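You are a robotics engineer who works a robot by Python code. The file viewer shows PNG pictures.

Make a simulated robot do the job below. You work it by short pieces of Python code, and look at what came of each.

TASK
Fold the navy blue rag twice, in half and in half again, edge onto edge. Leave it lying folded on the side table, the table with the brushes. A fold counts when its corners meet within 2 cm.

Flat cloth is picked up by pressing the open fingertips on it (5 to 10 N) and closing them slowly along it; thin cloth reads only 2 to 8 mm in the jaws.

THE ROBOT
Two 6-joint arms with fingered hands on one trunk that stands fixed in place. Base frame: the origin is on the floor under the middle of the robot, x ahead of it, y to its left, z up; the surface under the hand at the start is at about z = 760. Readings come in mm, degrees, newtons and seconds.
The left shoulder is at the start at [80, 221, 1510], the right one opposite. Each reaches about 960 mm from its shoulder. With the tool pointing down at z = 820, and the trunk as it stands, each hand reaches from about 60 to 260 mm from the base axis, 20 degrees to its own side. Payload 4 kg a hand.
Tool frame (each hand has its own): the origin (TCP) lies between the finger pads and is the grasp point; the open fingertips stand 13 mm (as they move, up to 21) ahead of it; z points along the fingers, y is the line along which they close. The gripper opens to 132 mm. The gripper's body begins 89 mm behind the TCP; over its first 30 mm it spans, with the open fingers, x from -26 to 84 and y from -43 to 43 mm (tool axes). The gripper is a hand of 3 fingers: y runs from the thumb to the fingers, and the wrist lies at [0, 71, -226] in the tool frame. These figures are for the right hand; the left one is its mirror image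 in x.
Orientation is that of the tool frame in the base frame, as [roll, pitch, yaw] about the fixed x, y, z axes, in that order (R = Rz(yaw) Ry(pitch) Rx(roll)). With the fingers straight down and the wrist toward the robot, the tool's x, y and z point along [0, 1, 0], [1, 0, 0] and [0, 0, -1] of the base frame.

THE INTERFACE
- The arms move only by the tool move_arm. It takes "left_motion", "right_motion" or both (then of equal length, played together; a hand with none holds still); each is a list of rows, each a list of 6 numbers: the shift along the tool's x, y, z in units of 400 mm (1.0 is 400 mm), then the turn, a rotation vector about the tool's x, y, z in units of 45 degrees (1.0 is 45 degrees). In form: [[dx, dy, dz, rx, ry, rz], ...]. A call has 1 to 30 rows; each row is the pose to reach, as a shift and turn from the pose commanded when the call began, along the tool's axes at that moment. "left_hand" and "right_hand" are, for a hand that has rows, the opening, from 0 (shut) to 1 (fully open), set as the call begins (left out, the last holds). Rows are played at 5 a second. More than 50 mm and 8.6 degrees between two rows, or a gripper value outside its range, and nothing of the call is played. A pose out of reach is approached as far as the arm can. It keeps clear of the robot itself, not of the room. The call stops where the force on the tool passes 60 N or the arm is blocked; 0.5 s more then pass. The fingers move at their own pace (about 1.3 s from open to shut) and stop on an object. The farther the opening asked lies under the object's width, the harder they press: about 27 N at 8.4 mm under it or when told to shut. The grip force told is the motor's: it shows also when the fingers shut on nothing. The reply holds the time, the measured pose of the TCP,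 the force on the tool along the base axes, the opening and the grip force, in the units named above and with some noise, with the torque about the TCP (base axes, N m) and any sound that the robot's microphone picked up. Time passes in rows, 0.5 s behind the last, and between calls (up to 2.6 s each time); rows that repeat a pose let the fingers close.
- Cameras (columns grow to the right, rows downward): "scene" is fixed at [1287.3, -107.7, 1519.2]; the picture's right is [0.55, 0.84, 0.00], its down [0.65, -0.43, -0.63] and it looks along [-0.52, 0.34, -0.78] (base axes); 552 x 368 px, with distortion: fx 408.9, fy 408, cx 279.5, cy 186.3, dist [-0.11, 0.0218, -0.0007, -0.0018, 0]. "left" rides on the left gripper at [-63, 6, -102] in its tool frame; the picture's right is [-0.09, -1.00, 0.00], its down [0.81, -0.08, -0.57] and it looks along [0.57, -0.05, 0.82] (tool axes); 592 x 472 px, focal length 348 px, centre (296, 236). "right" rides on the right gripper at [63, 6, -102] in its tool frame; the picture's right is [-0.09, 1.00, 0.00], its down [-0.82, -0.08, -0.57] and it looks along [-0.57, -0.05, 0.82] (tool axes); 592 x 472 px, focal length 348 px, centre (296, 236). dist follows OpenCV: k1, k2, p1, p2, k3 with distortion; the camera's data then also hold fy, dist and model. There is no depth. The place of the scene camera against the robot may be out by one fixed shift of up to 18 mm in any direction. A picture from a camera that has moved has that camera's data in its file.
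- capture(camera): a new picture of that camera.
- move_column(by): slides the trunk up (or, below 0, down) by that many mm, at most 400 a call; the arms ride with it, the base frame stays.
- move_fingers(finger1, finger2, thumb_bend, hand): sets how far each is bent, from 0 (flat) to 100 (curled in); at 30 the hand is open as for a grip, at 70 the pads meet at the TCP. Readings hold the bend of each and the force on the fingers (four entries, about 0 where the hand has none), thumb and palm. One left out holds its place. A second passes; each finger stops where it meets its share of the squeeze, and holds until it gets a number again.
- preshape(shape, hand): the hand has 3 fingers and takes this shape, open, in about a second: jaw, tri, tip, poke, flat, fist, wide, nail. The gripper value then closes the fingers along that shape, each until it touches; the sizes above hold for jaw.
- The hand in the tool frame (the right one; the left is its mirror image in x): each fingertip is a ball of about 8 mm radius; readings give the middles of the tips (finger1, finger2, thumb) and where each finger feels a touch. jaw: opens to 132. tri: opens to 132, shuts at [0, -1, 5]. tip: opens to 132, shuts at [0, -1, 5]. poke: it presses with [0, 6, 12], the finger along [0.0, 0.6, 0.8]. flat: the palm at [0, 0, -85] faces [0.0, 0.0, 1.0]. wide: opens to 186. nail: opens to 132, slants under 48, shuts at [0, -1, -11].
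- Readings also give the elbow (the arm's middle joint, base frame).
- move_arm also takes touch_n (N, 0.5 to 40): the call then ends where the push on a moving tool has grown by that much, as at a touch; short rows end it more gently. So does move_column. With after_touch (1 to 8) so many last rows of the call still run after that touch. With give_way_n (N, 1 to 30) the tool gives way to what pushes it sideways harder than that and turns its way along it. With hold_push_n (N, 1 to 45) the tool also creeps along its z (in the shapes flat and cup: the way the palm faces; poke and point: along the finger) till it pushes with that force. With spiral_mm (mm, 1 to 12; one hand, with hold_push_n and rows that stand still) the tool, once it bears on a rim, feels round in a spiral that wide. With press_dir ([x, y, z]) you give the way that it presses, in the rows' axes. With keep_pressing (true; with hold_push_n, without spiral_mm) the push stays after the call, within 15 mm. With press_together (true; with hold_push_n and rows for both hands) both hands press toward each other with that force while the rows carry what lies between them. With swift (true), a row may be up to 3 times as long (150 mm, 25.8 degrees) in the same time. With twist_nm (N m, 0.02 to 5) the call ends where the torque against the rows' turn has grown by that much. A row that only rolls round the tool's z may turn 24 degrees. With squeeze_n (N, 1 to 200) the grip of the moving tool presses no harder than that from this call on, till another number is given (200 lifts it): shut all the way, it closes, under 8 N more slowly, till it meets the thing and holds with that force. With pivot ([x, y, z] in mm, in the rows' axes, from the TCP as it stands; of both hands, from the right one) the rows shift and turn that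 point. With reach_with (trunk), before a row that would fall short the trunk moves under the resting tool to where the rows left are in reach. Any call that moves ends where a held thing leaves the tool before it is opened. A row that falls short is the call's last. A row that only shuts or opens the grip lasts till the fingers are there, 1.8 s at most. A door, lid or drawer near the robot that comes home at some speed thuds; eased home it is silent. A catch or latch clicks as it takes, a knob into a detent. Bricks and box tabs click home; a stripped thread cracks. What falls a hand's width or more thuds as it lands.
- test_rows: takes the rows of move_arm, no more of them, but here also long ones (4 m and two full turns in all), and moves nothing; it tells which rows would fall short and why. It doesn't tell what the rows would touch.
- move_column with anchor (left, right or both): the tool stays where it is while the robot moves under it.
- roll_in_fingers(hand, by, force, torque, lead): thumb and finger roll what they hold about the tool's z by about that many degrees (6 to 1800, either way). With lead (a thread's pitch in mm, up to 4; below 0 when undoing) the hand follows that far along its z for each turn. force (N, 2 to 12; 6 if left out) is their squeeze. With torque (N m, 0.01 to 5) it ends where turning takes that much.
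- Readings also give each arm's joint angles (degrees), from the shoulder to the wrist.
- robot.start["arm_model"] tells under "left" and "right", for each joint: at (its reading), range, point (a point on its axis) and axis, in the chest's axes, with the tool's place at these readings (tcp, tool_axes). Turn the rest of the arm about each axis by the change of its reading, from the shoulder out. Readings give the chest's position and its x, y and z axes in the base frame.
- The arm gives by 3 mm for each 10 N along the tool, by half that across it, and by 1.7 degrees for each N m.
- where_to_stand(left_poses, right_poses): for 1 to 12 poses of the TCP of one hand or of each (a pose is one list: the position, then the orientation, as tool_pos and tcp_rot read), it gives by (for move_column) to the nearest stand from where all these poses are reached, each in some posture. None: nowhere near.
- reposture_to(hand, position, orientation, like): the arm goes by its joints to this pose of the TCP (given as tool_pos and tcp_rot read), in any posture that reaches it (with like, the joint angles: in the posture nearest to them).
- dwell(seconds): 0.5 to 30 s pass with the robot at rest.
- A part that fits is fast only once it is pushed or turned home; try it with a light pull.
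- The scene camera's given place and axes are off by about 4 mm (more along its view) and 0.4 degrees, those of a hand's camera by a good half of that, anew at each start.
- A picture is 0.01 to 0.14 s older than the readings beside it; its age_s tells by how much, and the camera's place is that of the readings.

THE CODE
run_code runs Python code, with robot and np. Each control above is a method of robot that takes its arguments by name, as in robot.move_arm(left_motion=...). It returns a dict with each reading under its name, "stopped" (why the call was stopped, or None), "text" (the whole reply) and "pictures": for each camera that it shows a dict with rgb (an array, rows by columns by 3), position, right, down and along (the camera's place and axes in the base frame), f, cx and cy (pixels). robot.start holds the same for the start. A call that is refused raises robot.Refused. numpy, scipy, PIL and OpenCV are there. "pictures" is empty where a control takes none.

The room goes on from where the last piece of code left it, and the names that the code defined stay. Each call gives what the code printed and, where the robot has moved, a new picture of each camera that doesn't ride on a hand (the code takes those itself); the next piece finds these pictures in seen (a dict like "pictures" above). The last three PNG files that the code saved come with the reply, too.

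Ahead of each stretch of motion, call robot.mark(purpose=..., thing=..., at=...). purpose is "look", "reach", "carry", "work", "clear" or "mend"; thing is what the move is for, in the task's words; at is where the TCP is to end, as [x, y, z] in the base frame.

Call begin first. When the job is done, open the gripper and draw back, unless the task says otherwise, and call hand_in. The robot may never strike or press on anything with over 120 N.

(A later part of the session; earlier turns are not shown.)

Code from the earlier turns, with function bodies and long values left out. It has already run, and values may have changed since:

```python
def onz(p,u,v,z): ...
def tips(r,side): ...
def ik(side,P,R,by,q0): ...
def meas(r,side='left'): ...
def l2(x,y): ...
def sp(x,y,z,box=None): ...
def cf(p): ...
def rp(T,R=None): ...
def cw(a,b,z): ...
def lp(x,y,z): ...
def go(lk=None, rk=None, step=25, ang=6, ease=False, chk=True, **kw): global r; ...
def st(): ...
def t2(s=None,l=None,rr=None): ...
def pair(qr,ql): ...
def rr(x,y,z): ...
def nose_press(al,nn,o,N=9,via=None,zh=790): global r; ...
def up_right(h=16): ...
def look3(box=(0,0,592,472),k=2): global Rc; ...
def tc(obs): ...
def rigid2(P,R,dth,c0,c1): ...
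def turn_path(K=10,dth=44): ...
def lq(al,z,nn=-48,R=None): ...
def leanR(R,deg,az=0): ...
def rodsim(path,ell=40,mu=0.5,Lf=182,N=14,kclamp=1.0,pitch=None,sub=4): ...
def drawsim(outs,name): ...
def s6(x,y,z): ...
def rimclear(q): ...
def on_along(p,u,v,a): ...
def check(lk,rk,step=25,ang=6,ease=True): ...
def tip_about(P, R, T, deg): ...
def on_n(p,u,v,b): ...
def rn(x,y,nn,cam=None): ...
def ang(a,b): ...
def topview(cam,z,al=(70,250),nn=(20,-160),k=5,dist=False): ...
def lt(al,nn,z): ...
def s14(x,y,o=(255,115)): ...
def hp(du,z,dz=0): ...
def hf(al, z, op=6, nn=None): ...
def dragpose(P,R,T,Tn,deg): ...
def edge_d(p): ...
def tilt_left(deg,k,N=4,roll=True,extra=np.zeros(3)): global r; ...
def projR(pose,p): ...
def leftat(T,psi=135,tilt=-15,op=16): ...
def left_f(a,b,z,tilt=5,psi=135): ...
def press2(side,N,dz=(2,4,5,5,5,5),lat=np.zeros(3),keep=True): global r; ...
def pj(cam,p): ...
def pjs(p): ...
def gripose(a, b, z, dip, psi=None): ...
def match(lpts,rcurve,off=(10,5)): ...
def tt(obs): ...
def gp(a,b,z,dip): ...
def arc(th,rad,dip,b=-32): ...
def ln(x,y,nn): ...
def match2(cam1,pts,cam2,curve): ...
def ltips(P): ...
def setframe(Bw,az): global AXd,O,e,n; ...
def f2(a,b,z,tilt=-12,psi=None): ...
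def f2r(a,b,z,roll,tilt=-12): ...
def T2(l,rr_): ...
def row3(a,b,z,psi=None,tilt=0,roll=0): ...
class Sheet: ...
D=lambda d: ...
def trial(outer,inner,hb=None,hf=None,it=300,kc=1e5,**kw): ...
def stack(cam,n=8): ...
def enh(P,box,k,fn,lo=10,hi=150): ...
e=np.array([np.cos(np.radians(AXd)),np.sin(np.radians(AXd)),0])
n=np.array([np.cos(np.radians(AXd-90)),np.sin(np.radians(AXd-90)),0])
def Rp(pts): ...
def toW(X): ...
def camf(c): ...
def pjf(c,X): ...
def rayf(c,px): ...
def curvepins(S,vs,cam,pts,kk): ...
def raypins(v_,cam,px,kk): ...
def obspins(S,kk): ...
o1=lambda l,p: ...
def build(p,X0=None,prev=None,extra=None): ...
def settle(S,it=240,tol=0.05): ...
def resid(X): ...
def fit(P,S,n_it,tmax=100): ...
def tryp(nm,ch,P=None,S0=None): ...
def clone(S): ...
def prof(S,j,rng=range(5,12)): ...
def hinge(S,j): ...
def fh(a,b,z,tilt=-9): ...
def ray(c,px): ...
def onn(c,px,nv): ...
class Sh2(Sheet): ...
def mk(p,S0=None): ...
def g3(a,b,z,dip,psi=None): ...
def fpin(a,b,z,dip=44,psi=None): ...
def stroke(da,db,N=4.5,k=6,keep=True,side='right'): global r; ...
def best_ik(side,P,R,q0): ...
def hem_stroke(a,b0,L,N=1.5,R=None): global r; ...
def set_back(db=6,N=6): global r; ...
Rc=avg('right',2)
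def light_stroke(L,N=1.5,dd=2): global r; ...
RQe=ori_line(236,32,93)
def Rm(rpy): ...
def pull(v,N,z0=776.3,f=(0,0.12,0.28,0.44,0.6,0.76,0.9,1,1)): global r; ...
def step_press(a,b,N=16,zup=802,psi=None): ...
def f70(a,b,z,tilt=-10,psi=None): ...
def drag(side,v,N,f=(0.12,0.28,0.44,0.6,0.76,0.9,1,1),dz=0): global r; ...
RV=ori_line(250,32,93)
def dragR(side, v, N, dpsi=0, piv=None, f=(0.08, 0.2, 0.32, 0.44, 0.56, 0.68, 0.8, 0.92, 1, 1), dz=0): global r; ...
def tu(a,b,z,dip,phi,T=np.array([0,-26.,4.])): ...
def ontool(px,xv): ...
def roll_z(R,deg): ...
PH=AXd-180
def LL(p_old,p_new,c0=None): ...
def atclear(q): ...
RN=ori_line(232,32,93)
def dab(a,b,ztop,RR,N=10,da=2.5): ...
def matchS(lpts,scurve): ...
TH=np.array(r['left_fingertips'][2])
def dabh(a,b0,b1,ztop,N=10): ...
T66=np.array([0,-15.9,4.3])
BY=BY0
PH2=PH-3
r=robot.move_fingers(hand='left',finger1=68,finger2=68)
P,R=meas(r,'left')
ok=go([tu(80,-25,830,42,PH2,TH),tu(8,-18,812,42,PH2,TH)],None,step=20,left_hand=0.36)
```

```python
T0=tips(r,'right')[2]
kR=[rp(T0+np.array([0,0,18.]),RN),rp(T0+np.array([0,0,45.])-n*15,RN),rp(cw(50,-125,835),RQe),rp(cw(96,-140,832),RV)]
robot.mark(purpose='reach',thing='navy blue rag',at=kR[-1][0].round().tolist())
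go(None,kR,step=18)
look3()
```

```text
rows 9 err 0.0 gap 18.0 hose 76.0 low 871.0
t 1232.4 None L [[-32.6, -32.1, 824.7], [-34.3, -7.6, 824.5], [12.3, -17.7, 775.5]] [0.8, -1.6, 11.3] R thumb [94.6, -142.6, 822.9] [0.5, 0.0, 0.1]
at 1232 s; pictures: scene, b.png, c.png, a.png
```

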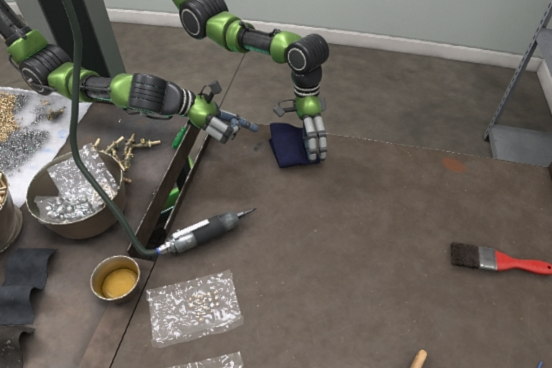

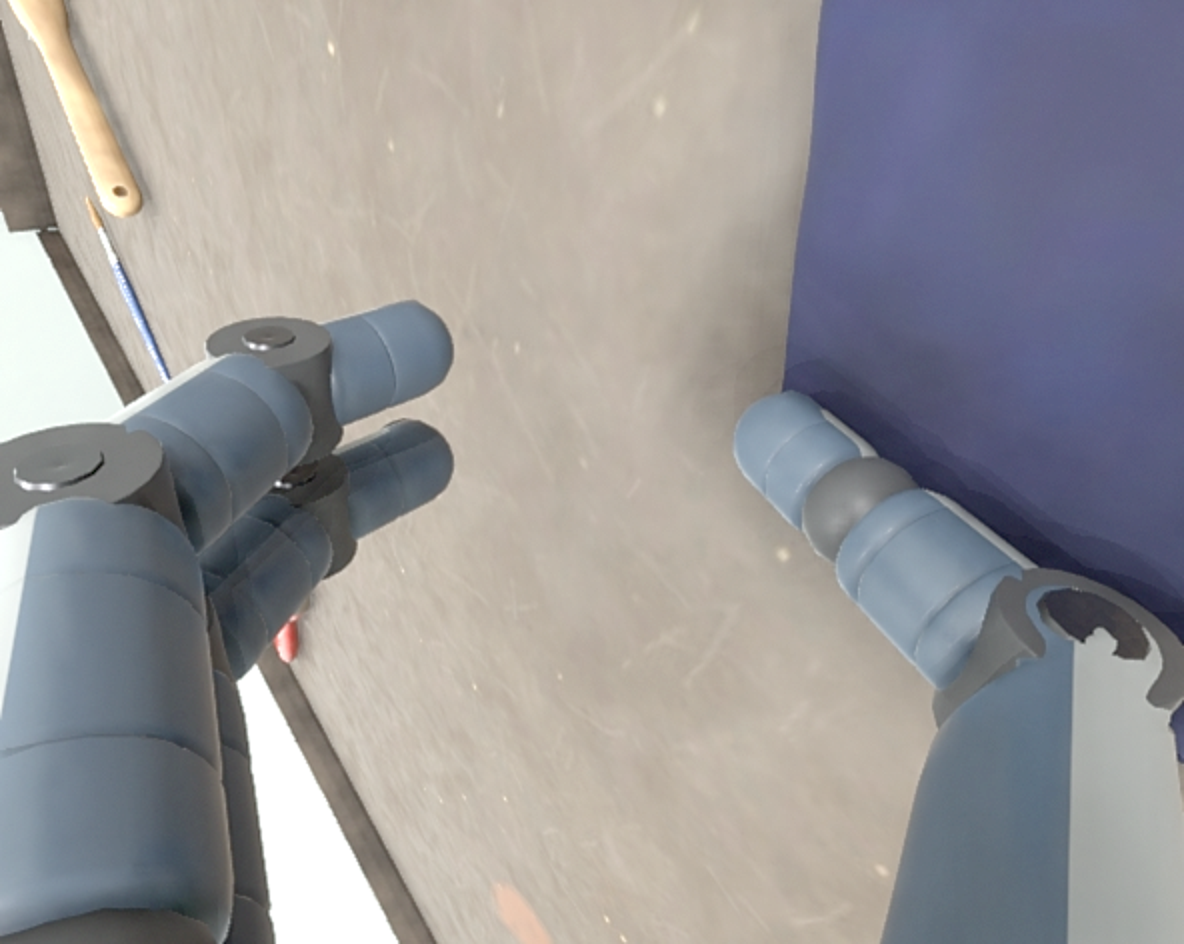

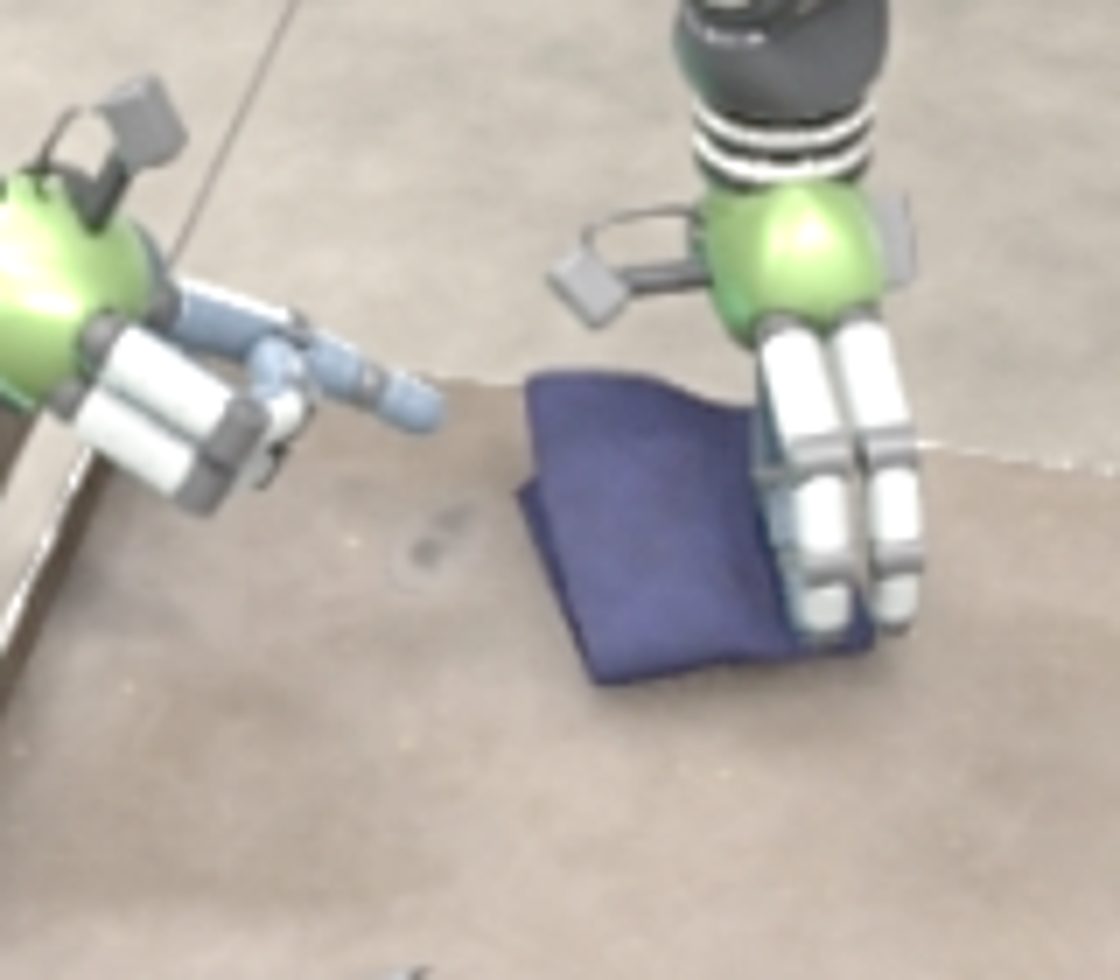

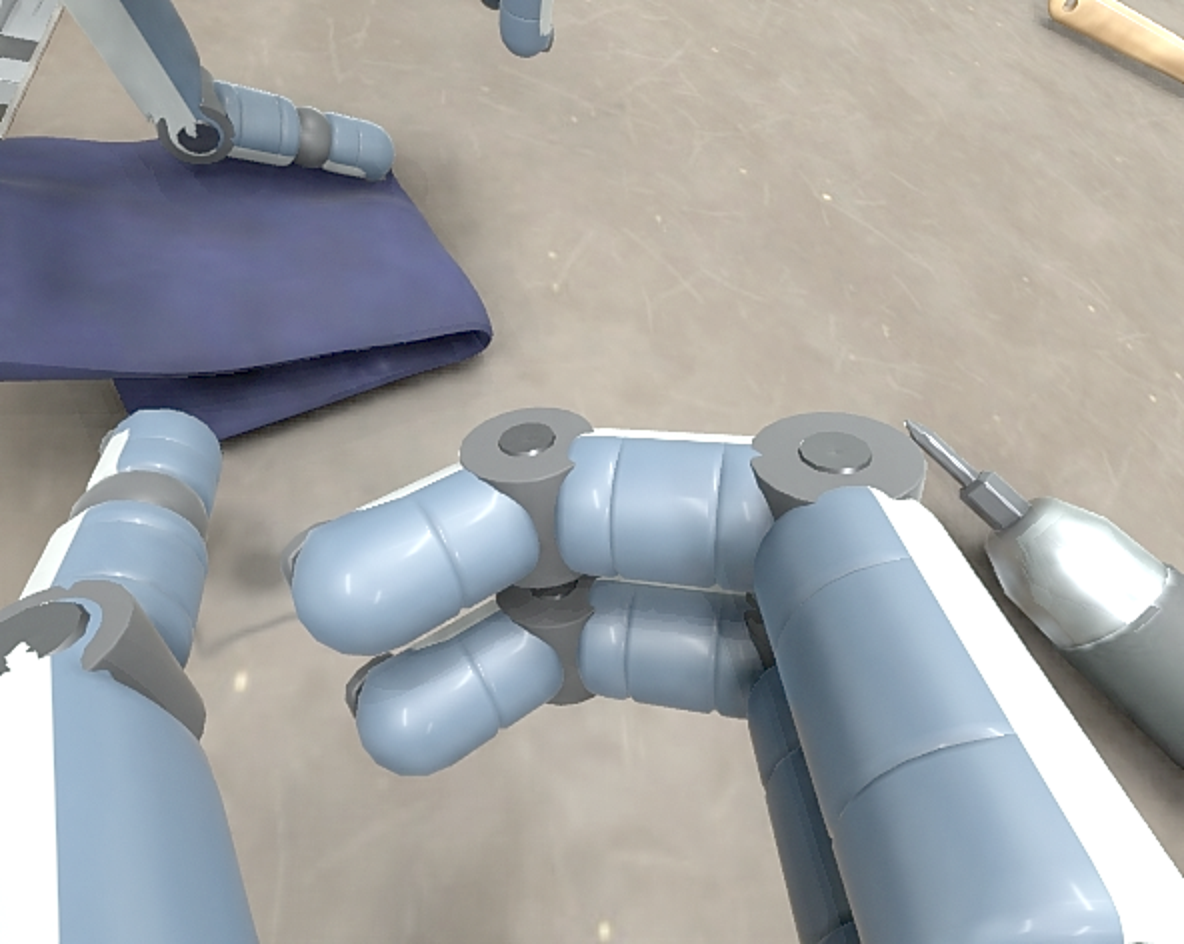

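```python
def RS_(rp_,scurve,zs=np.arange(762,825,0.5)):
    sc=np.array(scurve,float); s=np.r_[0,np.cumsum(np.linalg.norm(np.diff(sc,axis=0),axis=1))]; ss=np.linspace(0,s[-1],60); sc=np.c_[np.interp(ss,s,sc[:,0]),np.interp(ss,s,sc[:,1])]
    for p in rp_:
        best=None
        for z in zs:
            w=onz(Rc,*l2(p[0]+9,p[1]+3),z); W=np.array([sp(x,y,z) for x,y in sc]); d=np.linalg.norm(W-w,axis=1).min()
            if best is None or d<best[0]: best=(d,cf(w))
        print(p,best[1],round(best[0],1))
RS_([(0,372),(80,372),(160,370),(240,364),(320,350)],[(527,380),(530,420),(538,470),(552,530),(572,600),(590,670)])
print('base hem',[rr(x+9,y+3,767).tolist() for x,y in [(225,439),(300,415),(380,388),(470,357)]],'NL',cf(sp(516,494,769)),'J',t2(s=(593,682),rr=(492+9,340+3)),'NR',[cf(sp(527,381,z)).tolist() for z in (800,805,810)])
```

```text
(0, 372) [121.5 -96.5 798.5] 0.1
(80, 372) [108.1 -98.8 795.5] 0.6
(160, 370) [ 93.  -99.4 790.5] 0.4
(240, 364) [  75.6 -100.6  787. ] 0.3
(320, 350) [  55.4 -100.5  784.5] 0.4
base hem [[84.8, -108.6, 767.0], [64.5, -107.7, 767.0], [40.5, -106.2, 767.0], [9.9, -104.1, 767.0]] NL [ 101.3 -106.   769. ] J ([1.9, -101.2, 770.5], 1.0) NR [[127.4, -95.6, 800.0], [122.0, -96.8, 805.0], [116.6, -97.8, 810.0]]
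at 1232 s; pictures: none, as the robot has not moved
```

```python
P,R=meas(r,'left')
kL=[(P+np.array([0,0,32.]),R),tu(35,-22,832,42,PH2,TH),tu(100,-40,838,42,PH2,TH),tu(138,-56,818,42,PH2,TH)]
robot.mark(purpose='clear',thing='navy blue rag',at=kL[-1][0].round().tolist())
go(kL,[rp(cw(108,-146,828),RV)],step=18)
look3()
```

```text
rows 11 err 0.0 gap 65.0 hose 79.0 low 864.0
t 1235.3 None L [[97.6, -73.1, 859.6], [96.1, -48.5, 859.3], [139.4, -59.6, 811.6]] [-0.5, -0.3, 0.5] R thumb [110.6, -145.5, 828.6] [0.1, 0.1, 0.2]
at 1235 s; pictures: scene, b.png, c.png, a.png
```

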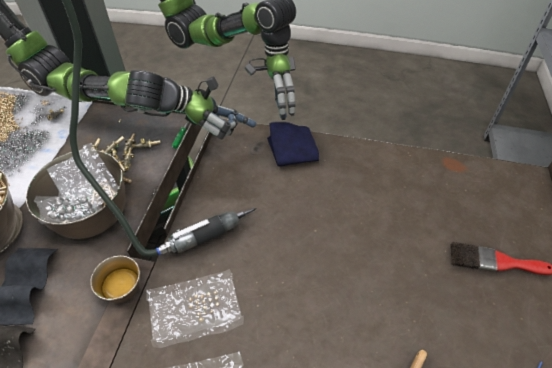

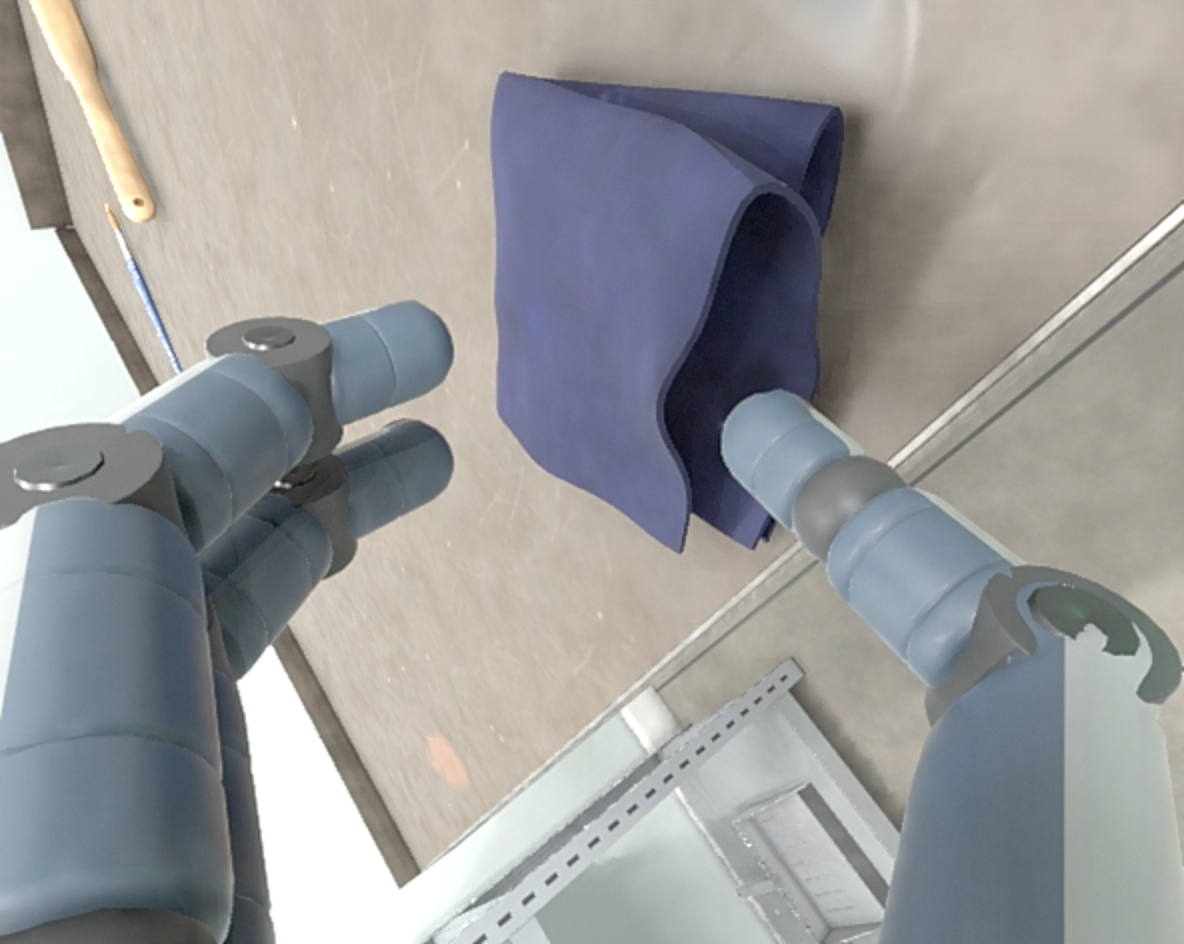

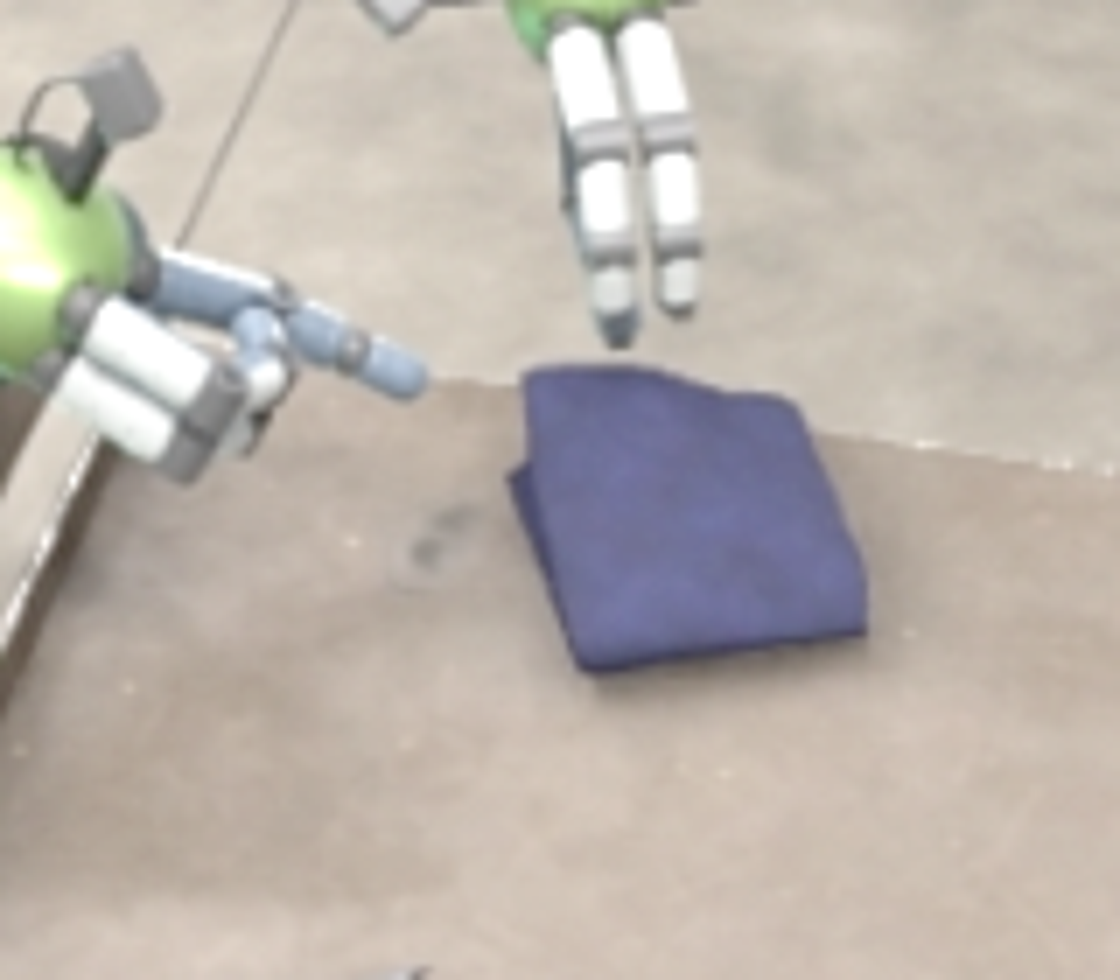

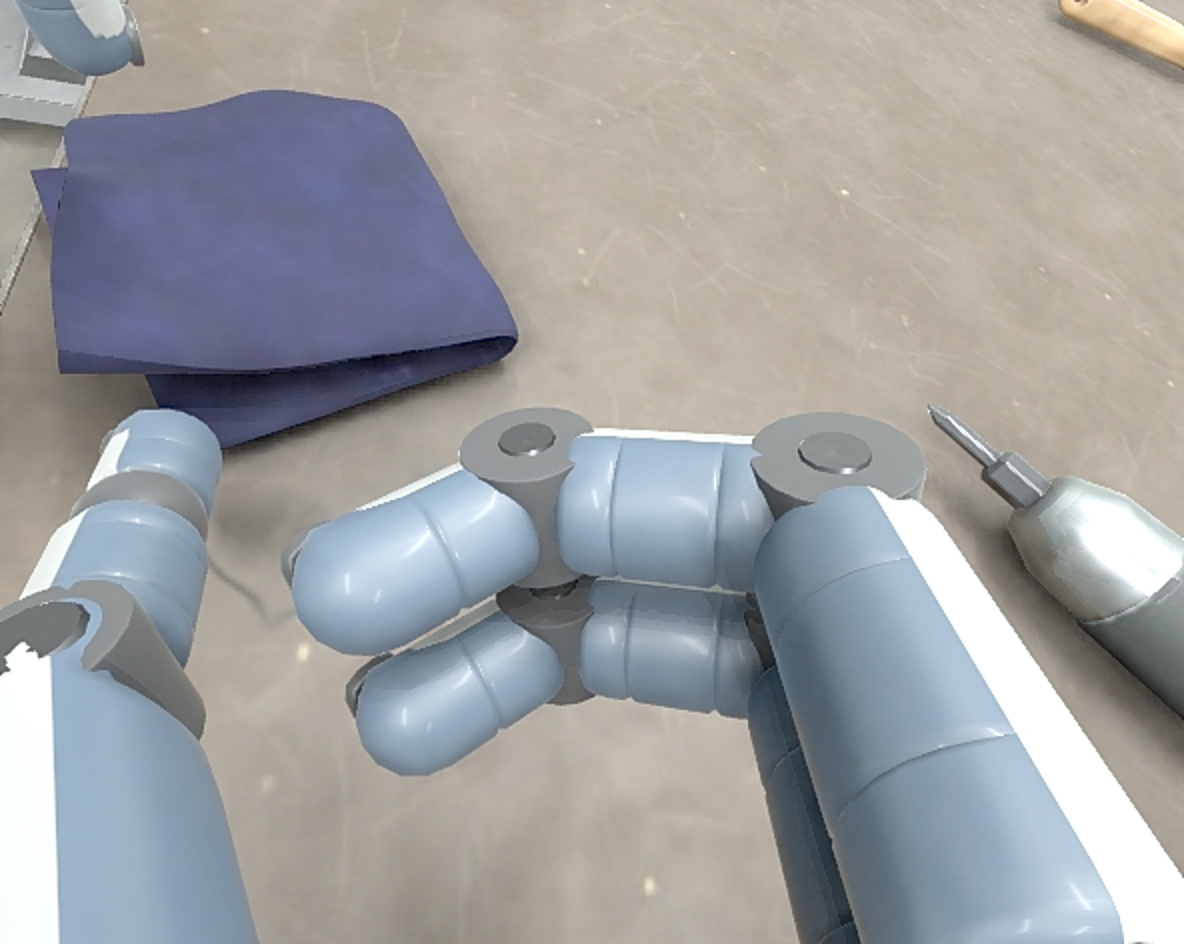

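```python
print('C',T2((681,553),(66,126)),t2(s=(797,405),l=(681,553)),t2(s=(797,405),rr=(75,129)))
print('D',T2((754,549),(31,170)),'A',lp(769,541,771))
print('NR',T2((768,185),(60,362)),t2(s=(524,376),l=(768,185)),'NL',t2(s=(507,478),l=(837,106)),lp(837,106,769),'J',T2((503,73),(517,342)))
_=matchS([(745,200),(725,240),(712,290),(692,340),(668,380),(658,410),(668,445),(683,475),(688,510),(682,550)],[(524,376),(540,368),(580,366),(620,366),(660,371),(690,383),(720,393),(760,394),(797,405)])
enh(stack('left'),(310,210,420,290),10,'a.png')
```

```text
C ([109.4, -3.1, 790.4], [1.2, 1.2]) ([105.7, 2.4, 786.8], 0.2) ([109.8, 4.0, 783.3], 0.2)
D ([122.9, -6.3, 778.6], [0.1, 0.1]) A [122.4  -5.  771. ]
NR ([125.4, -99.9, 806.5], [1.0, 1.0]) ([123.9, -98.2, 805.8], 0.8) NL ([111.3, -108.0, 768.0], 0.7) [ 112.  -108.8  769. ] J ([9.3, -106.5, 775.1], [1.3, 1.3])
(745, 200) [121.9 -96.4 808.5] 0.5
(725, 240) [121.  -89.9 811. ] 0.4
(712, 290) [119.6 -80.6 810.5] 0.8
(692, 340) [117.2 -70.3 811. ] 0.3
(668, 380) [113.5 -60.7 812. ] 0.3
(658, 410) [111.1 -52.5 811. ] 0.1
(668, 445) [109.9 -41.1 804.5] 0.5
(683, 475) [110.2 -30.3 797.5] 0.1
(688, 510) [110.1 -17.9 793. ] 0.7
(682, 550) [106.8  -0.2 788. ] 0.7
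at 1235 s; pictures: a.png
```

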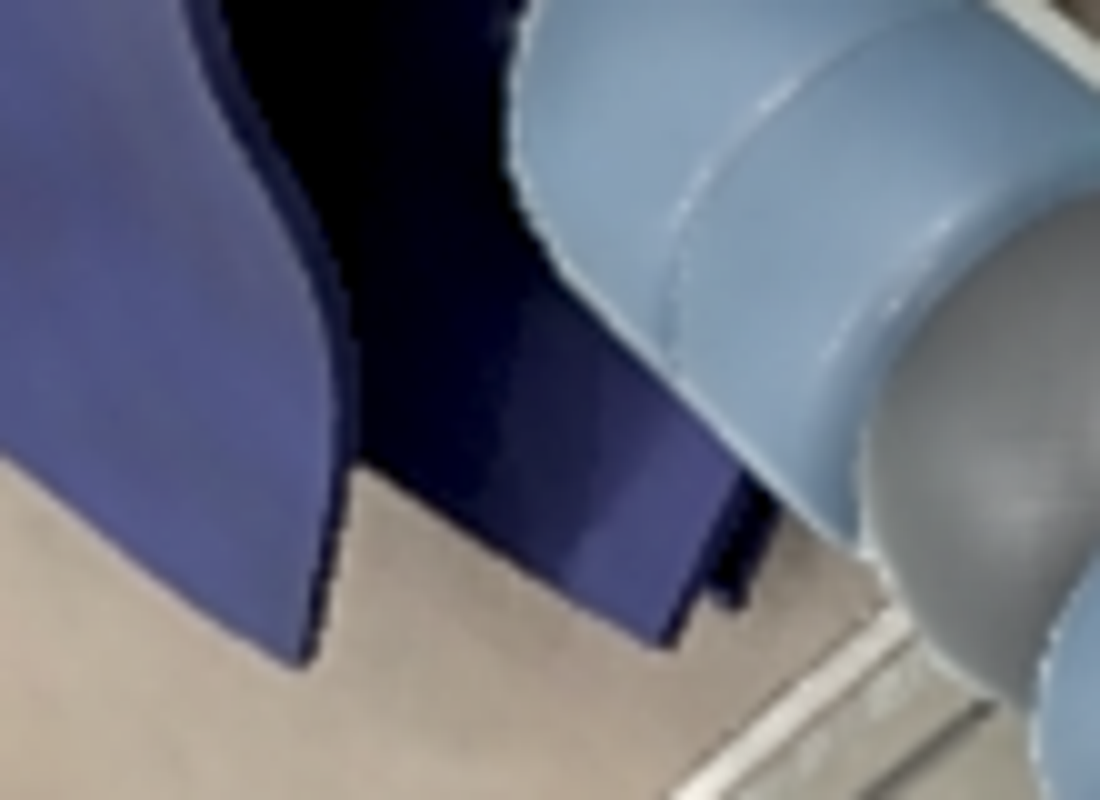

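```python
for T_ in (cw(112,-94,822),cw(117,-100,772),cw(88,-101,775)):
    qr,e2=ik('right',*rp(T_,RV),BY,np.array(r['right_joint angles'])); print(round(e2,1),rimclear(qr),pair(qr,np.array(r['left_joint angles'])))
robot.mark(purpose='work',thing='navy blue rag',at=rp(cw(117,-100,774),RV)[0].round().tolist())
go(None,[rp(cw(111,-110,832),RV),rp(cw(112,-94,823),RV)],step=14,chk=False)
go(None,[rp(cw(114.5,-95,804),RV),rp(cw(116.5,-99.5,782),RV)],step=7,chk=False)
press2('right',10,dz=(2,4,6,8,8,8))
look3()
```

```text
0.0 88 (19, 'thumb', [644.0, 312.0, 822.0], 'fing', [667.0, 337.0, 859.0])
0.0 45 (41, 'thumb', [638.0, 308.0, 772.0], 'thumb', [627.0, 353.0, 811.0])
0.0 56 (56, 'thumb', [665.0, 298.0, 775.0], 'thumb', [627.0, 353.0, 811.0])
t 1236.5 None L [[97.5, -72.8, 859.3], [95.9, -48.2, 859.0], [139.4, -59.2, 811.4]] [0.7, -0.1, -0.5] R thumb [110.8, -95.1, 822.6] [0.3, 0.1, -0.5]
t 1238.5 None L [[97.5, -73.0, 859.3], [96.0, -48.4, 859.0], [139.4, -59.5, 811.4]] [0.5, 0.2, 0.0] R thumb [116.0, -99.2, 783.5] [-0.1, 0.5, -0.2]
t 1240.1 None L [[97.9, -73.2, 859.6], [96.3, -48.7, 859.3], [139.7, -59.7, 811.7]] [0.6, 0.8, 0.6] R thumb [116.6, -99.7, 773.8] [-0.8, 0.8, 10.4]
at 1240 s; pictures: scene, b.png, c.png, a.png
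```

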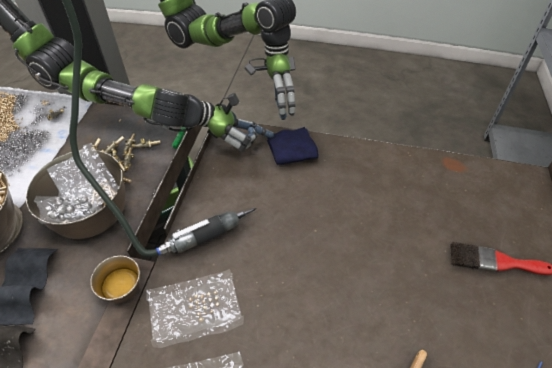

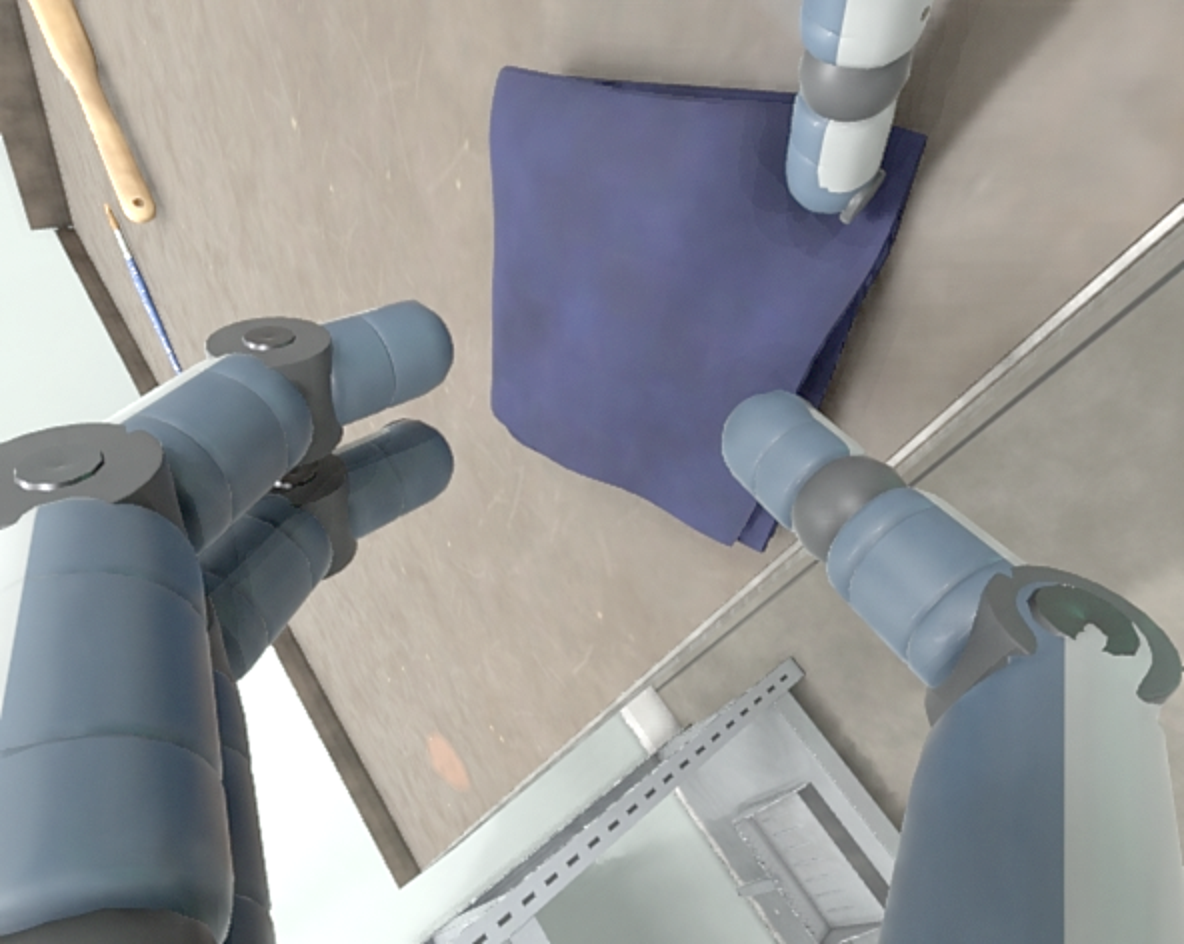

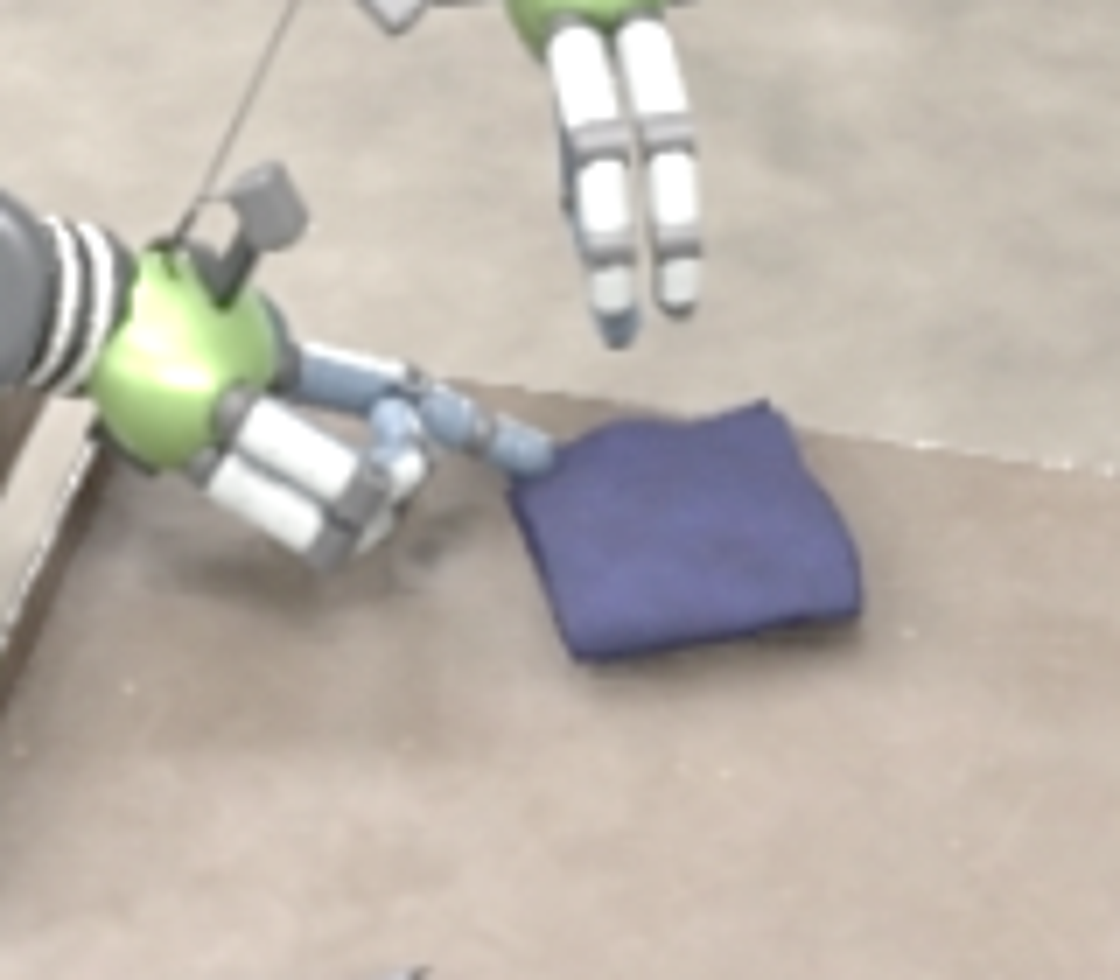

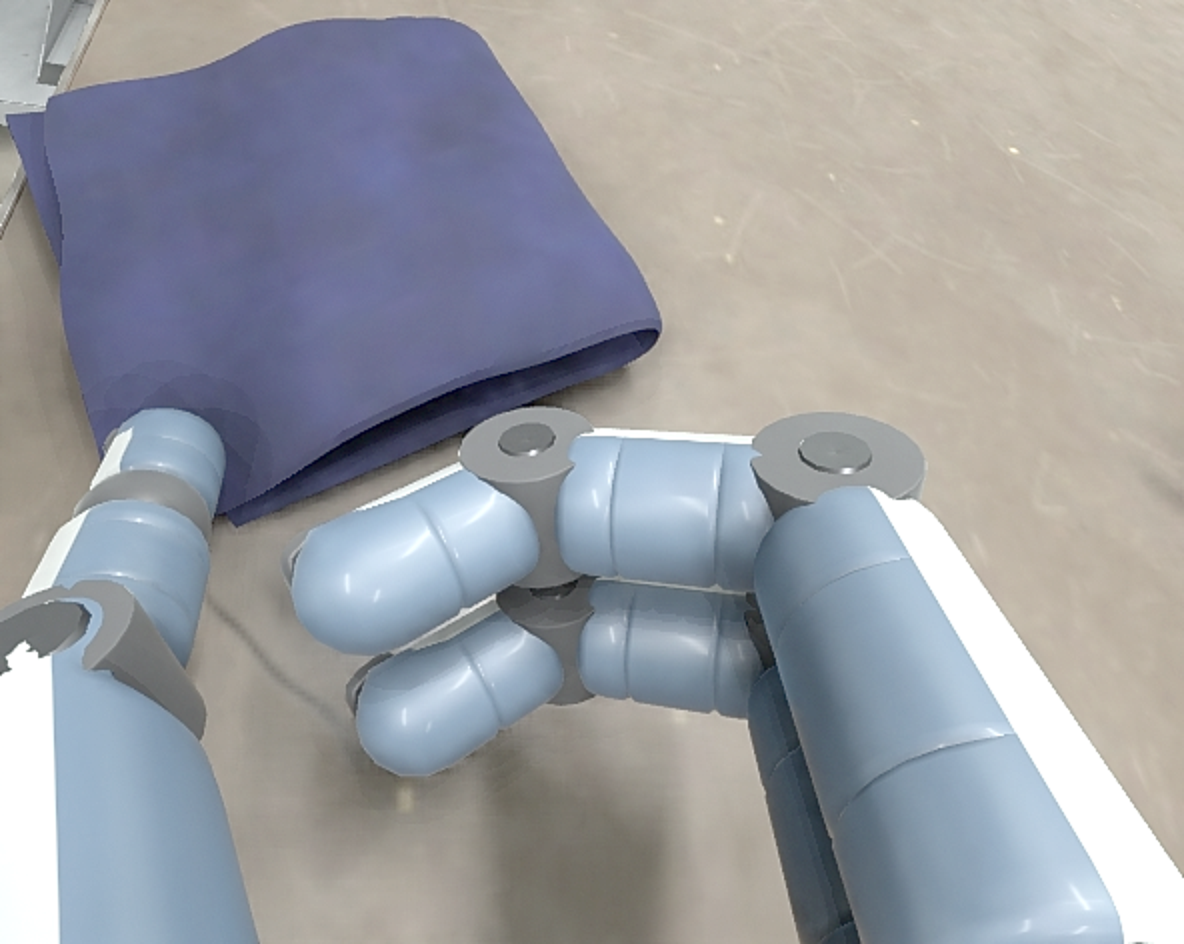

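```python
print('C',T2((730,546),(48,99)),'D',T2((763,551),(7,116)),'NR',lp(925,134,765),'NL',rr(238+9,526+3,764))
robot.mark(purpose='work',thing='navy blue rag',at=rp(cw(86,-101,776),RV)[0].round().tolist())
T0=tips(r,'right')[2]
go(None,[rp(T0+np.array([0,0,22.]),RV),rp(cw(108,-97,822),RV),rp(cw(85,-98,818),RV)],step=14,chk=False)
look3()
```

```text
C ([116.7, -3.9, 779.9], [0.1, 0.1]) D ([125.4, -6.8, 778.6], [0.4, 0.4]) NR [ 129.8 -106.   765. ] NL [ 112.  -110.2  764. ]
t 1241.8 None L [[97.3, -72.9, 859.3], [95.8, -48.4, 859.0], [139.2, -59.4, 811.4]] [0.4, 0.2, 0.1] R thumb [85.4, -98.1, 811.5] [-0.9, -1.0, -0.4]
at 1242 s; pictures: scene, b.png, c.png, a.png
```

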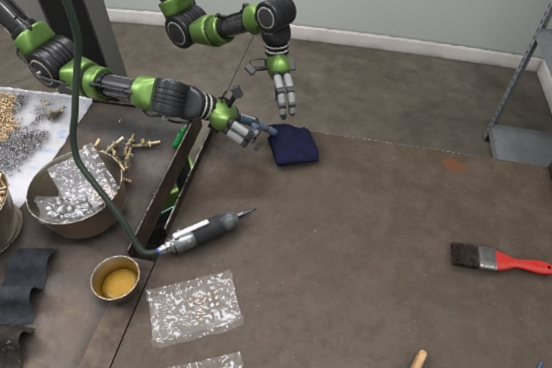

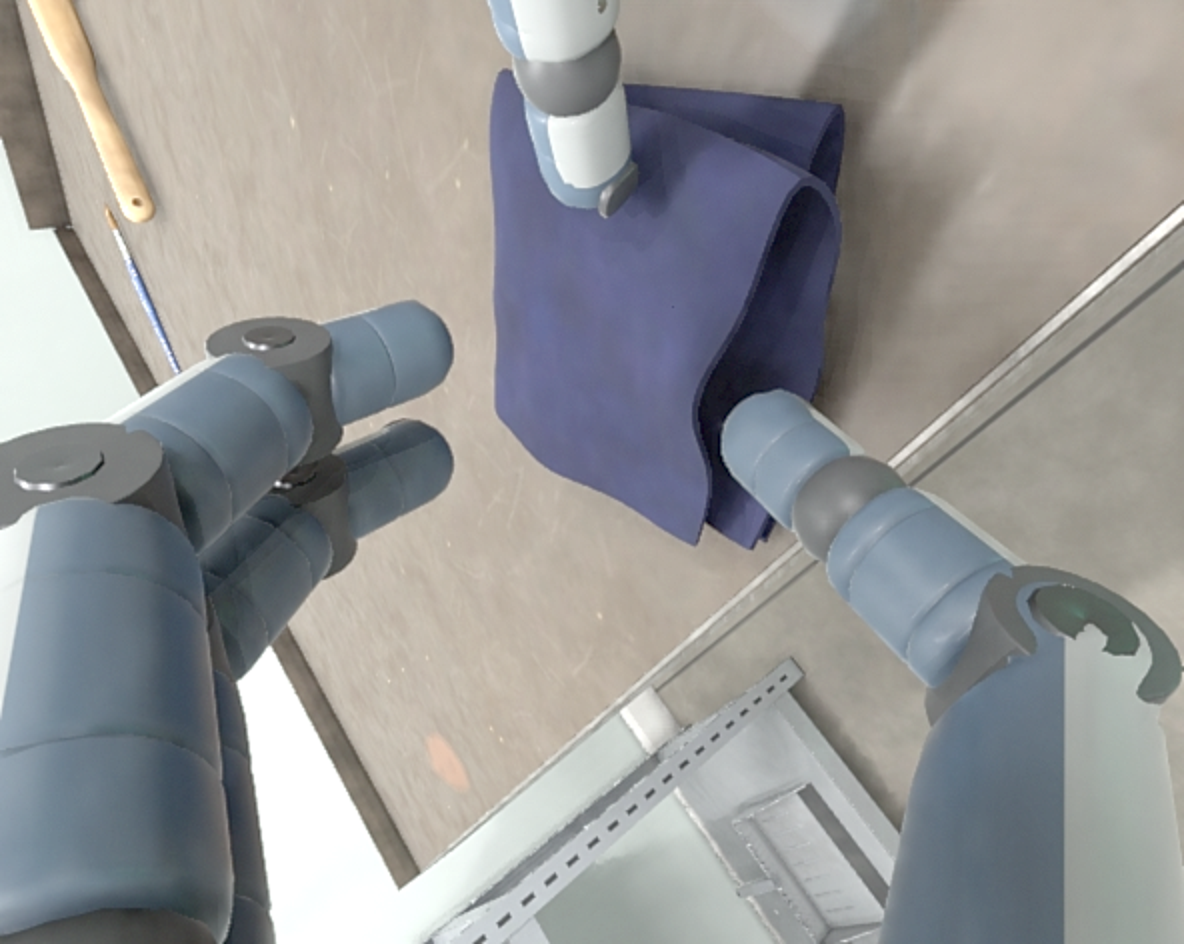

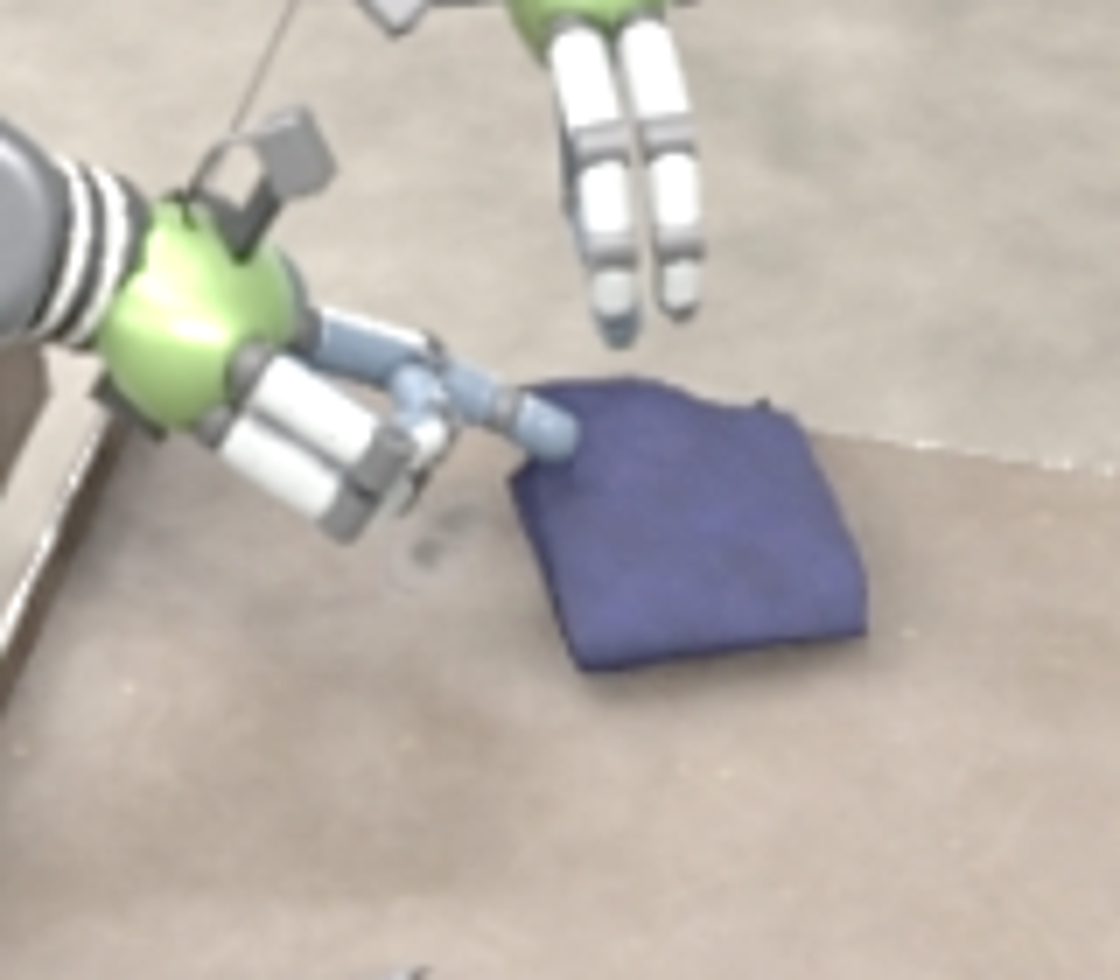

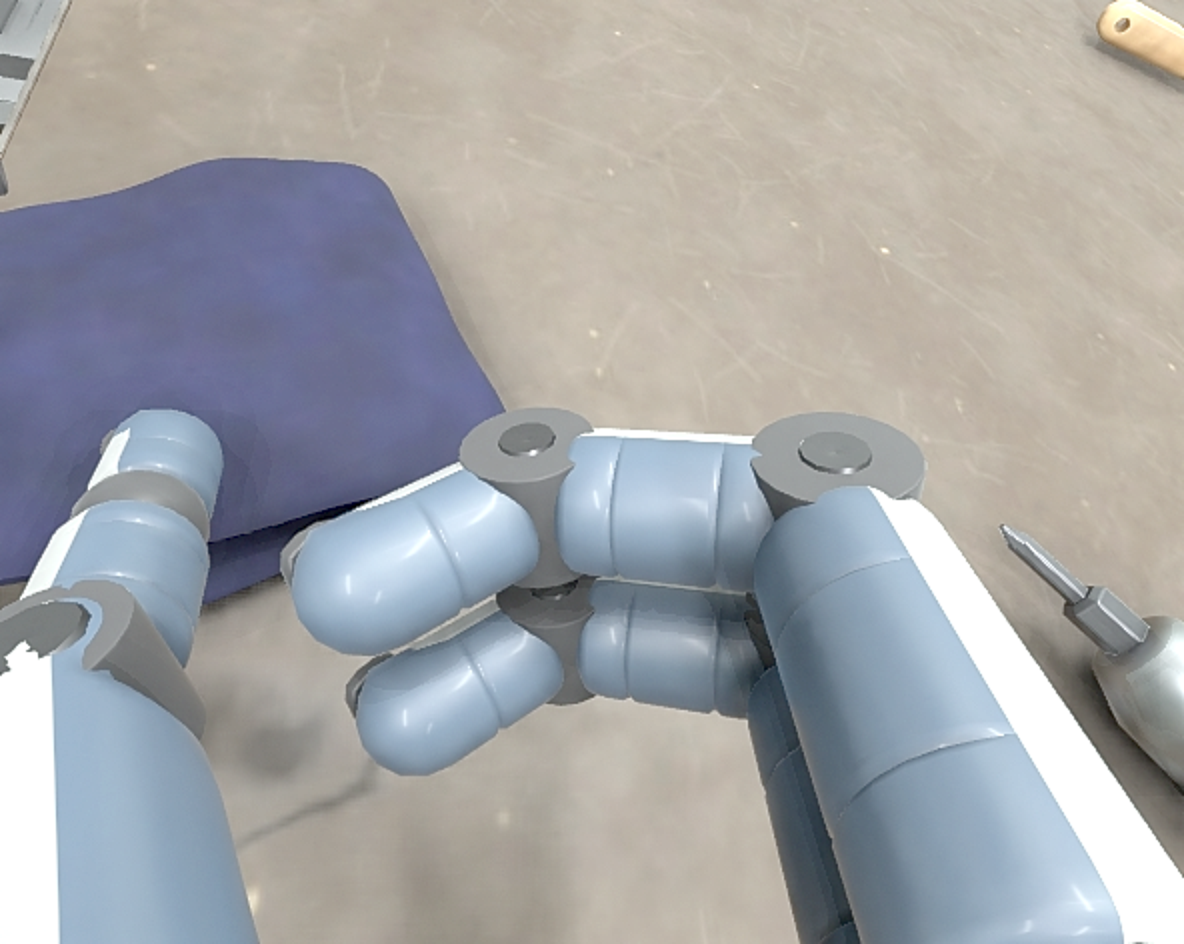

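```python
print('C',t2(s=(797,417),l=(696,545)),'D',t2(s=(764,401),l=(753,549)),lp(753,549,778.5),'A',lp(769,541,771))
print('NR',t2(s=(520,392),l=(807,176)),[lp(807,176,z).tolist() for z in (795,800)],'NL',lp(838,104,769))
print([lp(x,y,z).tolist() for x,y,z in [(700,123,790),(650,106,787),(760,148,795)]])
```

```text
C ([106.0, 2.7, 780.4], 0.3) D ([121.6, -5.0, 776.8], 0.4) [122.5  -6.  778.5] A [122.5  -5.  771. ]
NR ([125.5, -99.3, 796.8], 0.6) [[124.5, -99.6, 795.0], [127.5, -100.5, 800.0]] NL [ 112.2 -109.1  769. ]
[[94.9, -104.0, 790.0], [77.9, -105.1, 787.0], [113.7, -102.5, 795.0]]
at 1242 s; pictures: none, as the robot has not moved
```

```python
go(None,[rp(cw(85.5,-98.5,800),RV),rp(cw(87,-102,783),RV)],step=7,chk=False)
press2('right',10,dz=(2,4,6,7,7,7))
look3()
```

```text
t 1243.3 None L [[97.5, -73.0, 859.4], [96.0, -48.4, 859.1], [139.4, -59.5, 811.5]] [0.5, 0.7, 0.6] R thumb [86.3, -102.1, 782.7] [0.5, -0.7, 0.1]
t 1244.8 None L [[97.8, -73.1, 859.6], [96.3, -48.5, 859.3], [139.7, -59.6, 811.7]] [0.0, -0.2, 0.3] R thumb [86.5, -102.1, 774.9] [-0.1, -0.5, 10.1]
at 1245 s; pictures: scene, b.png, c.png, a.png
```

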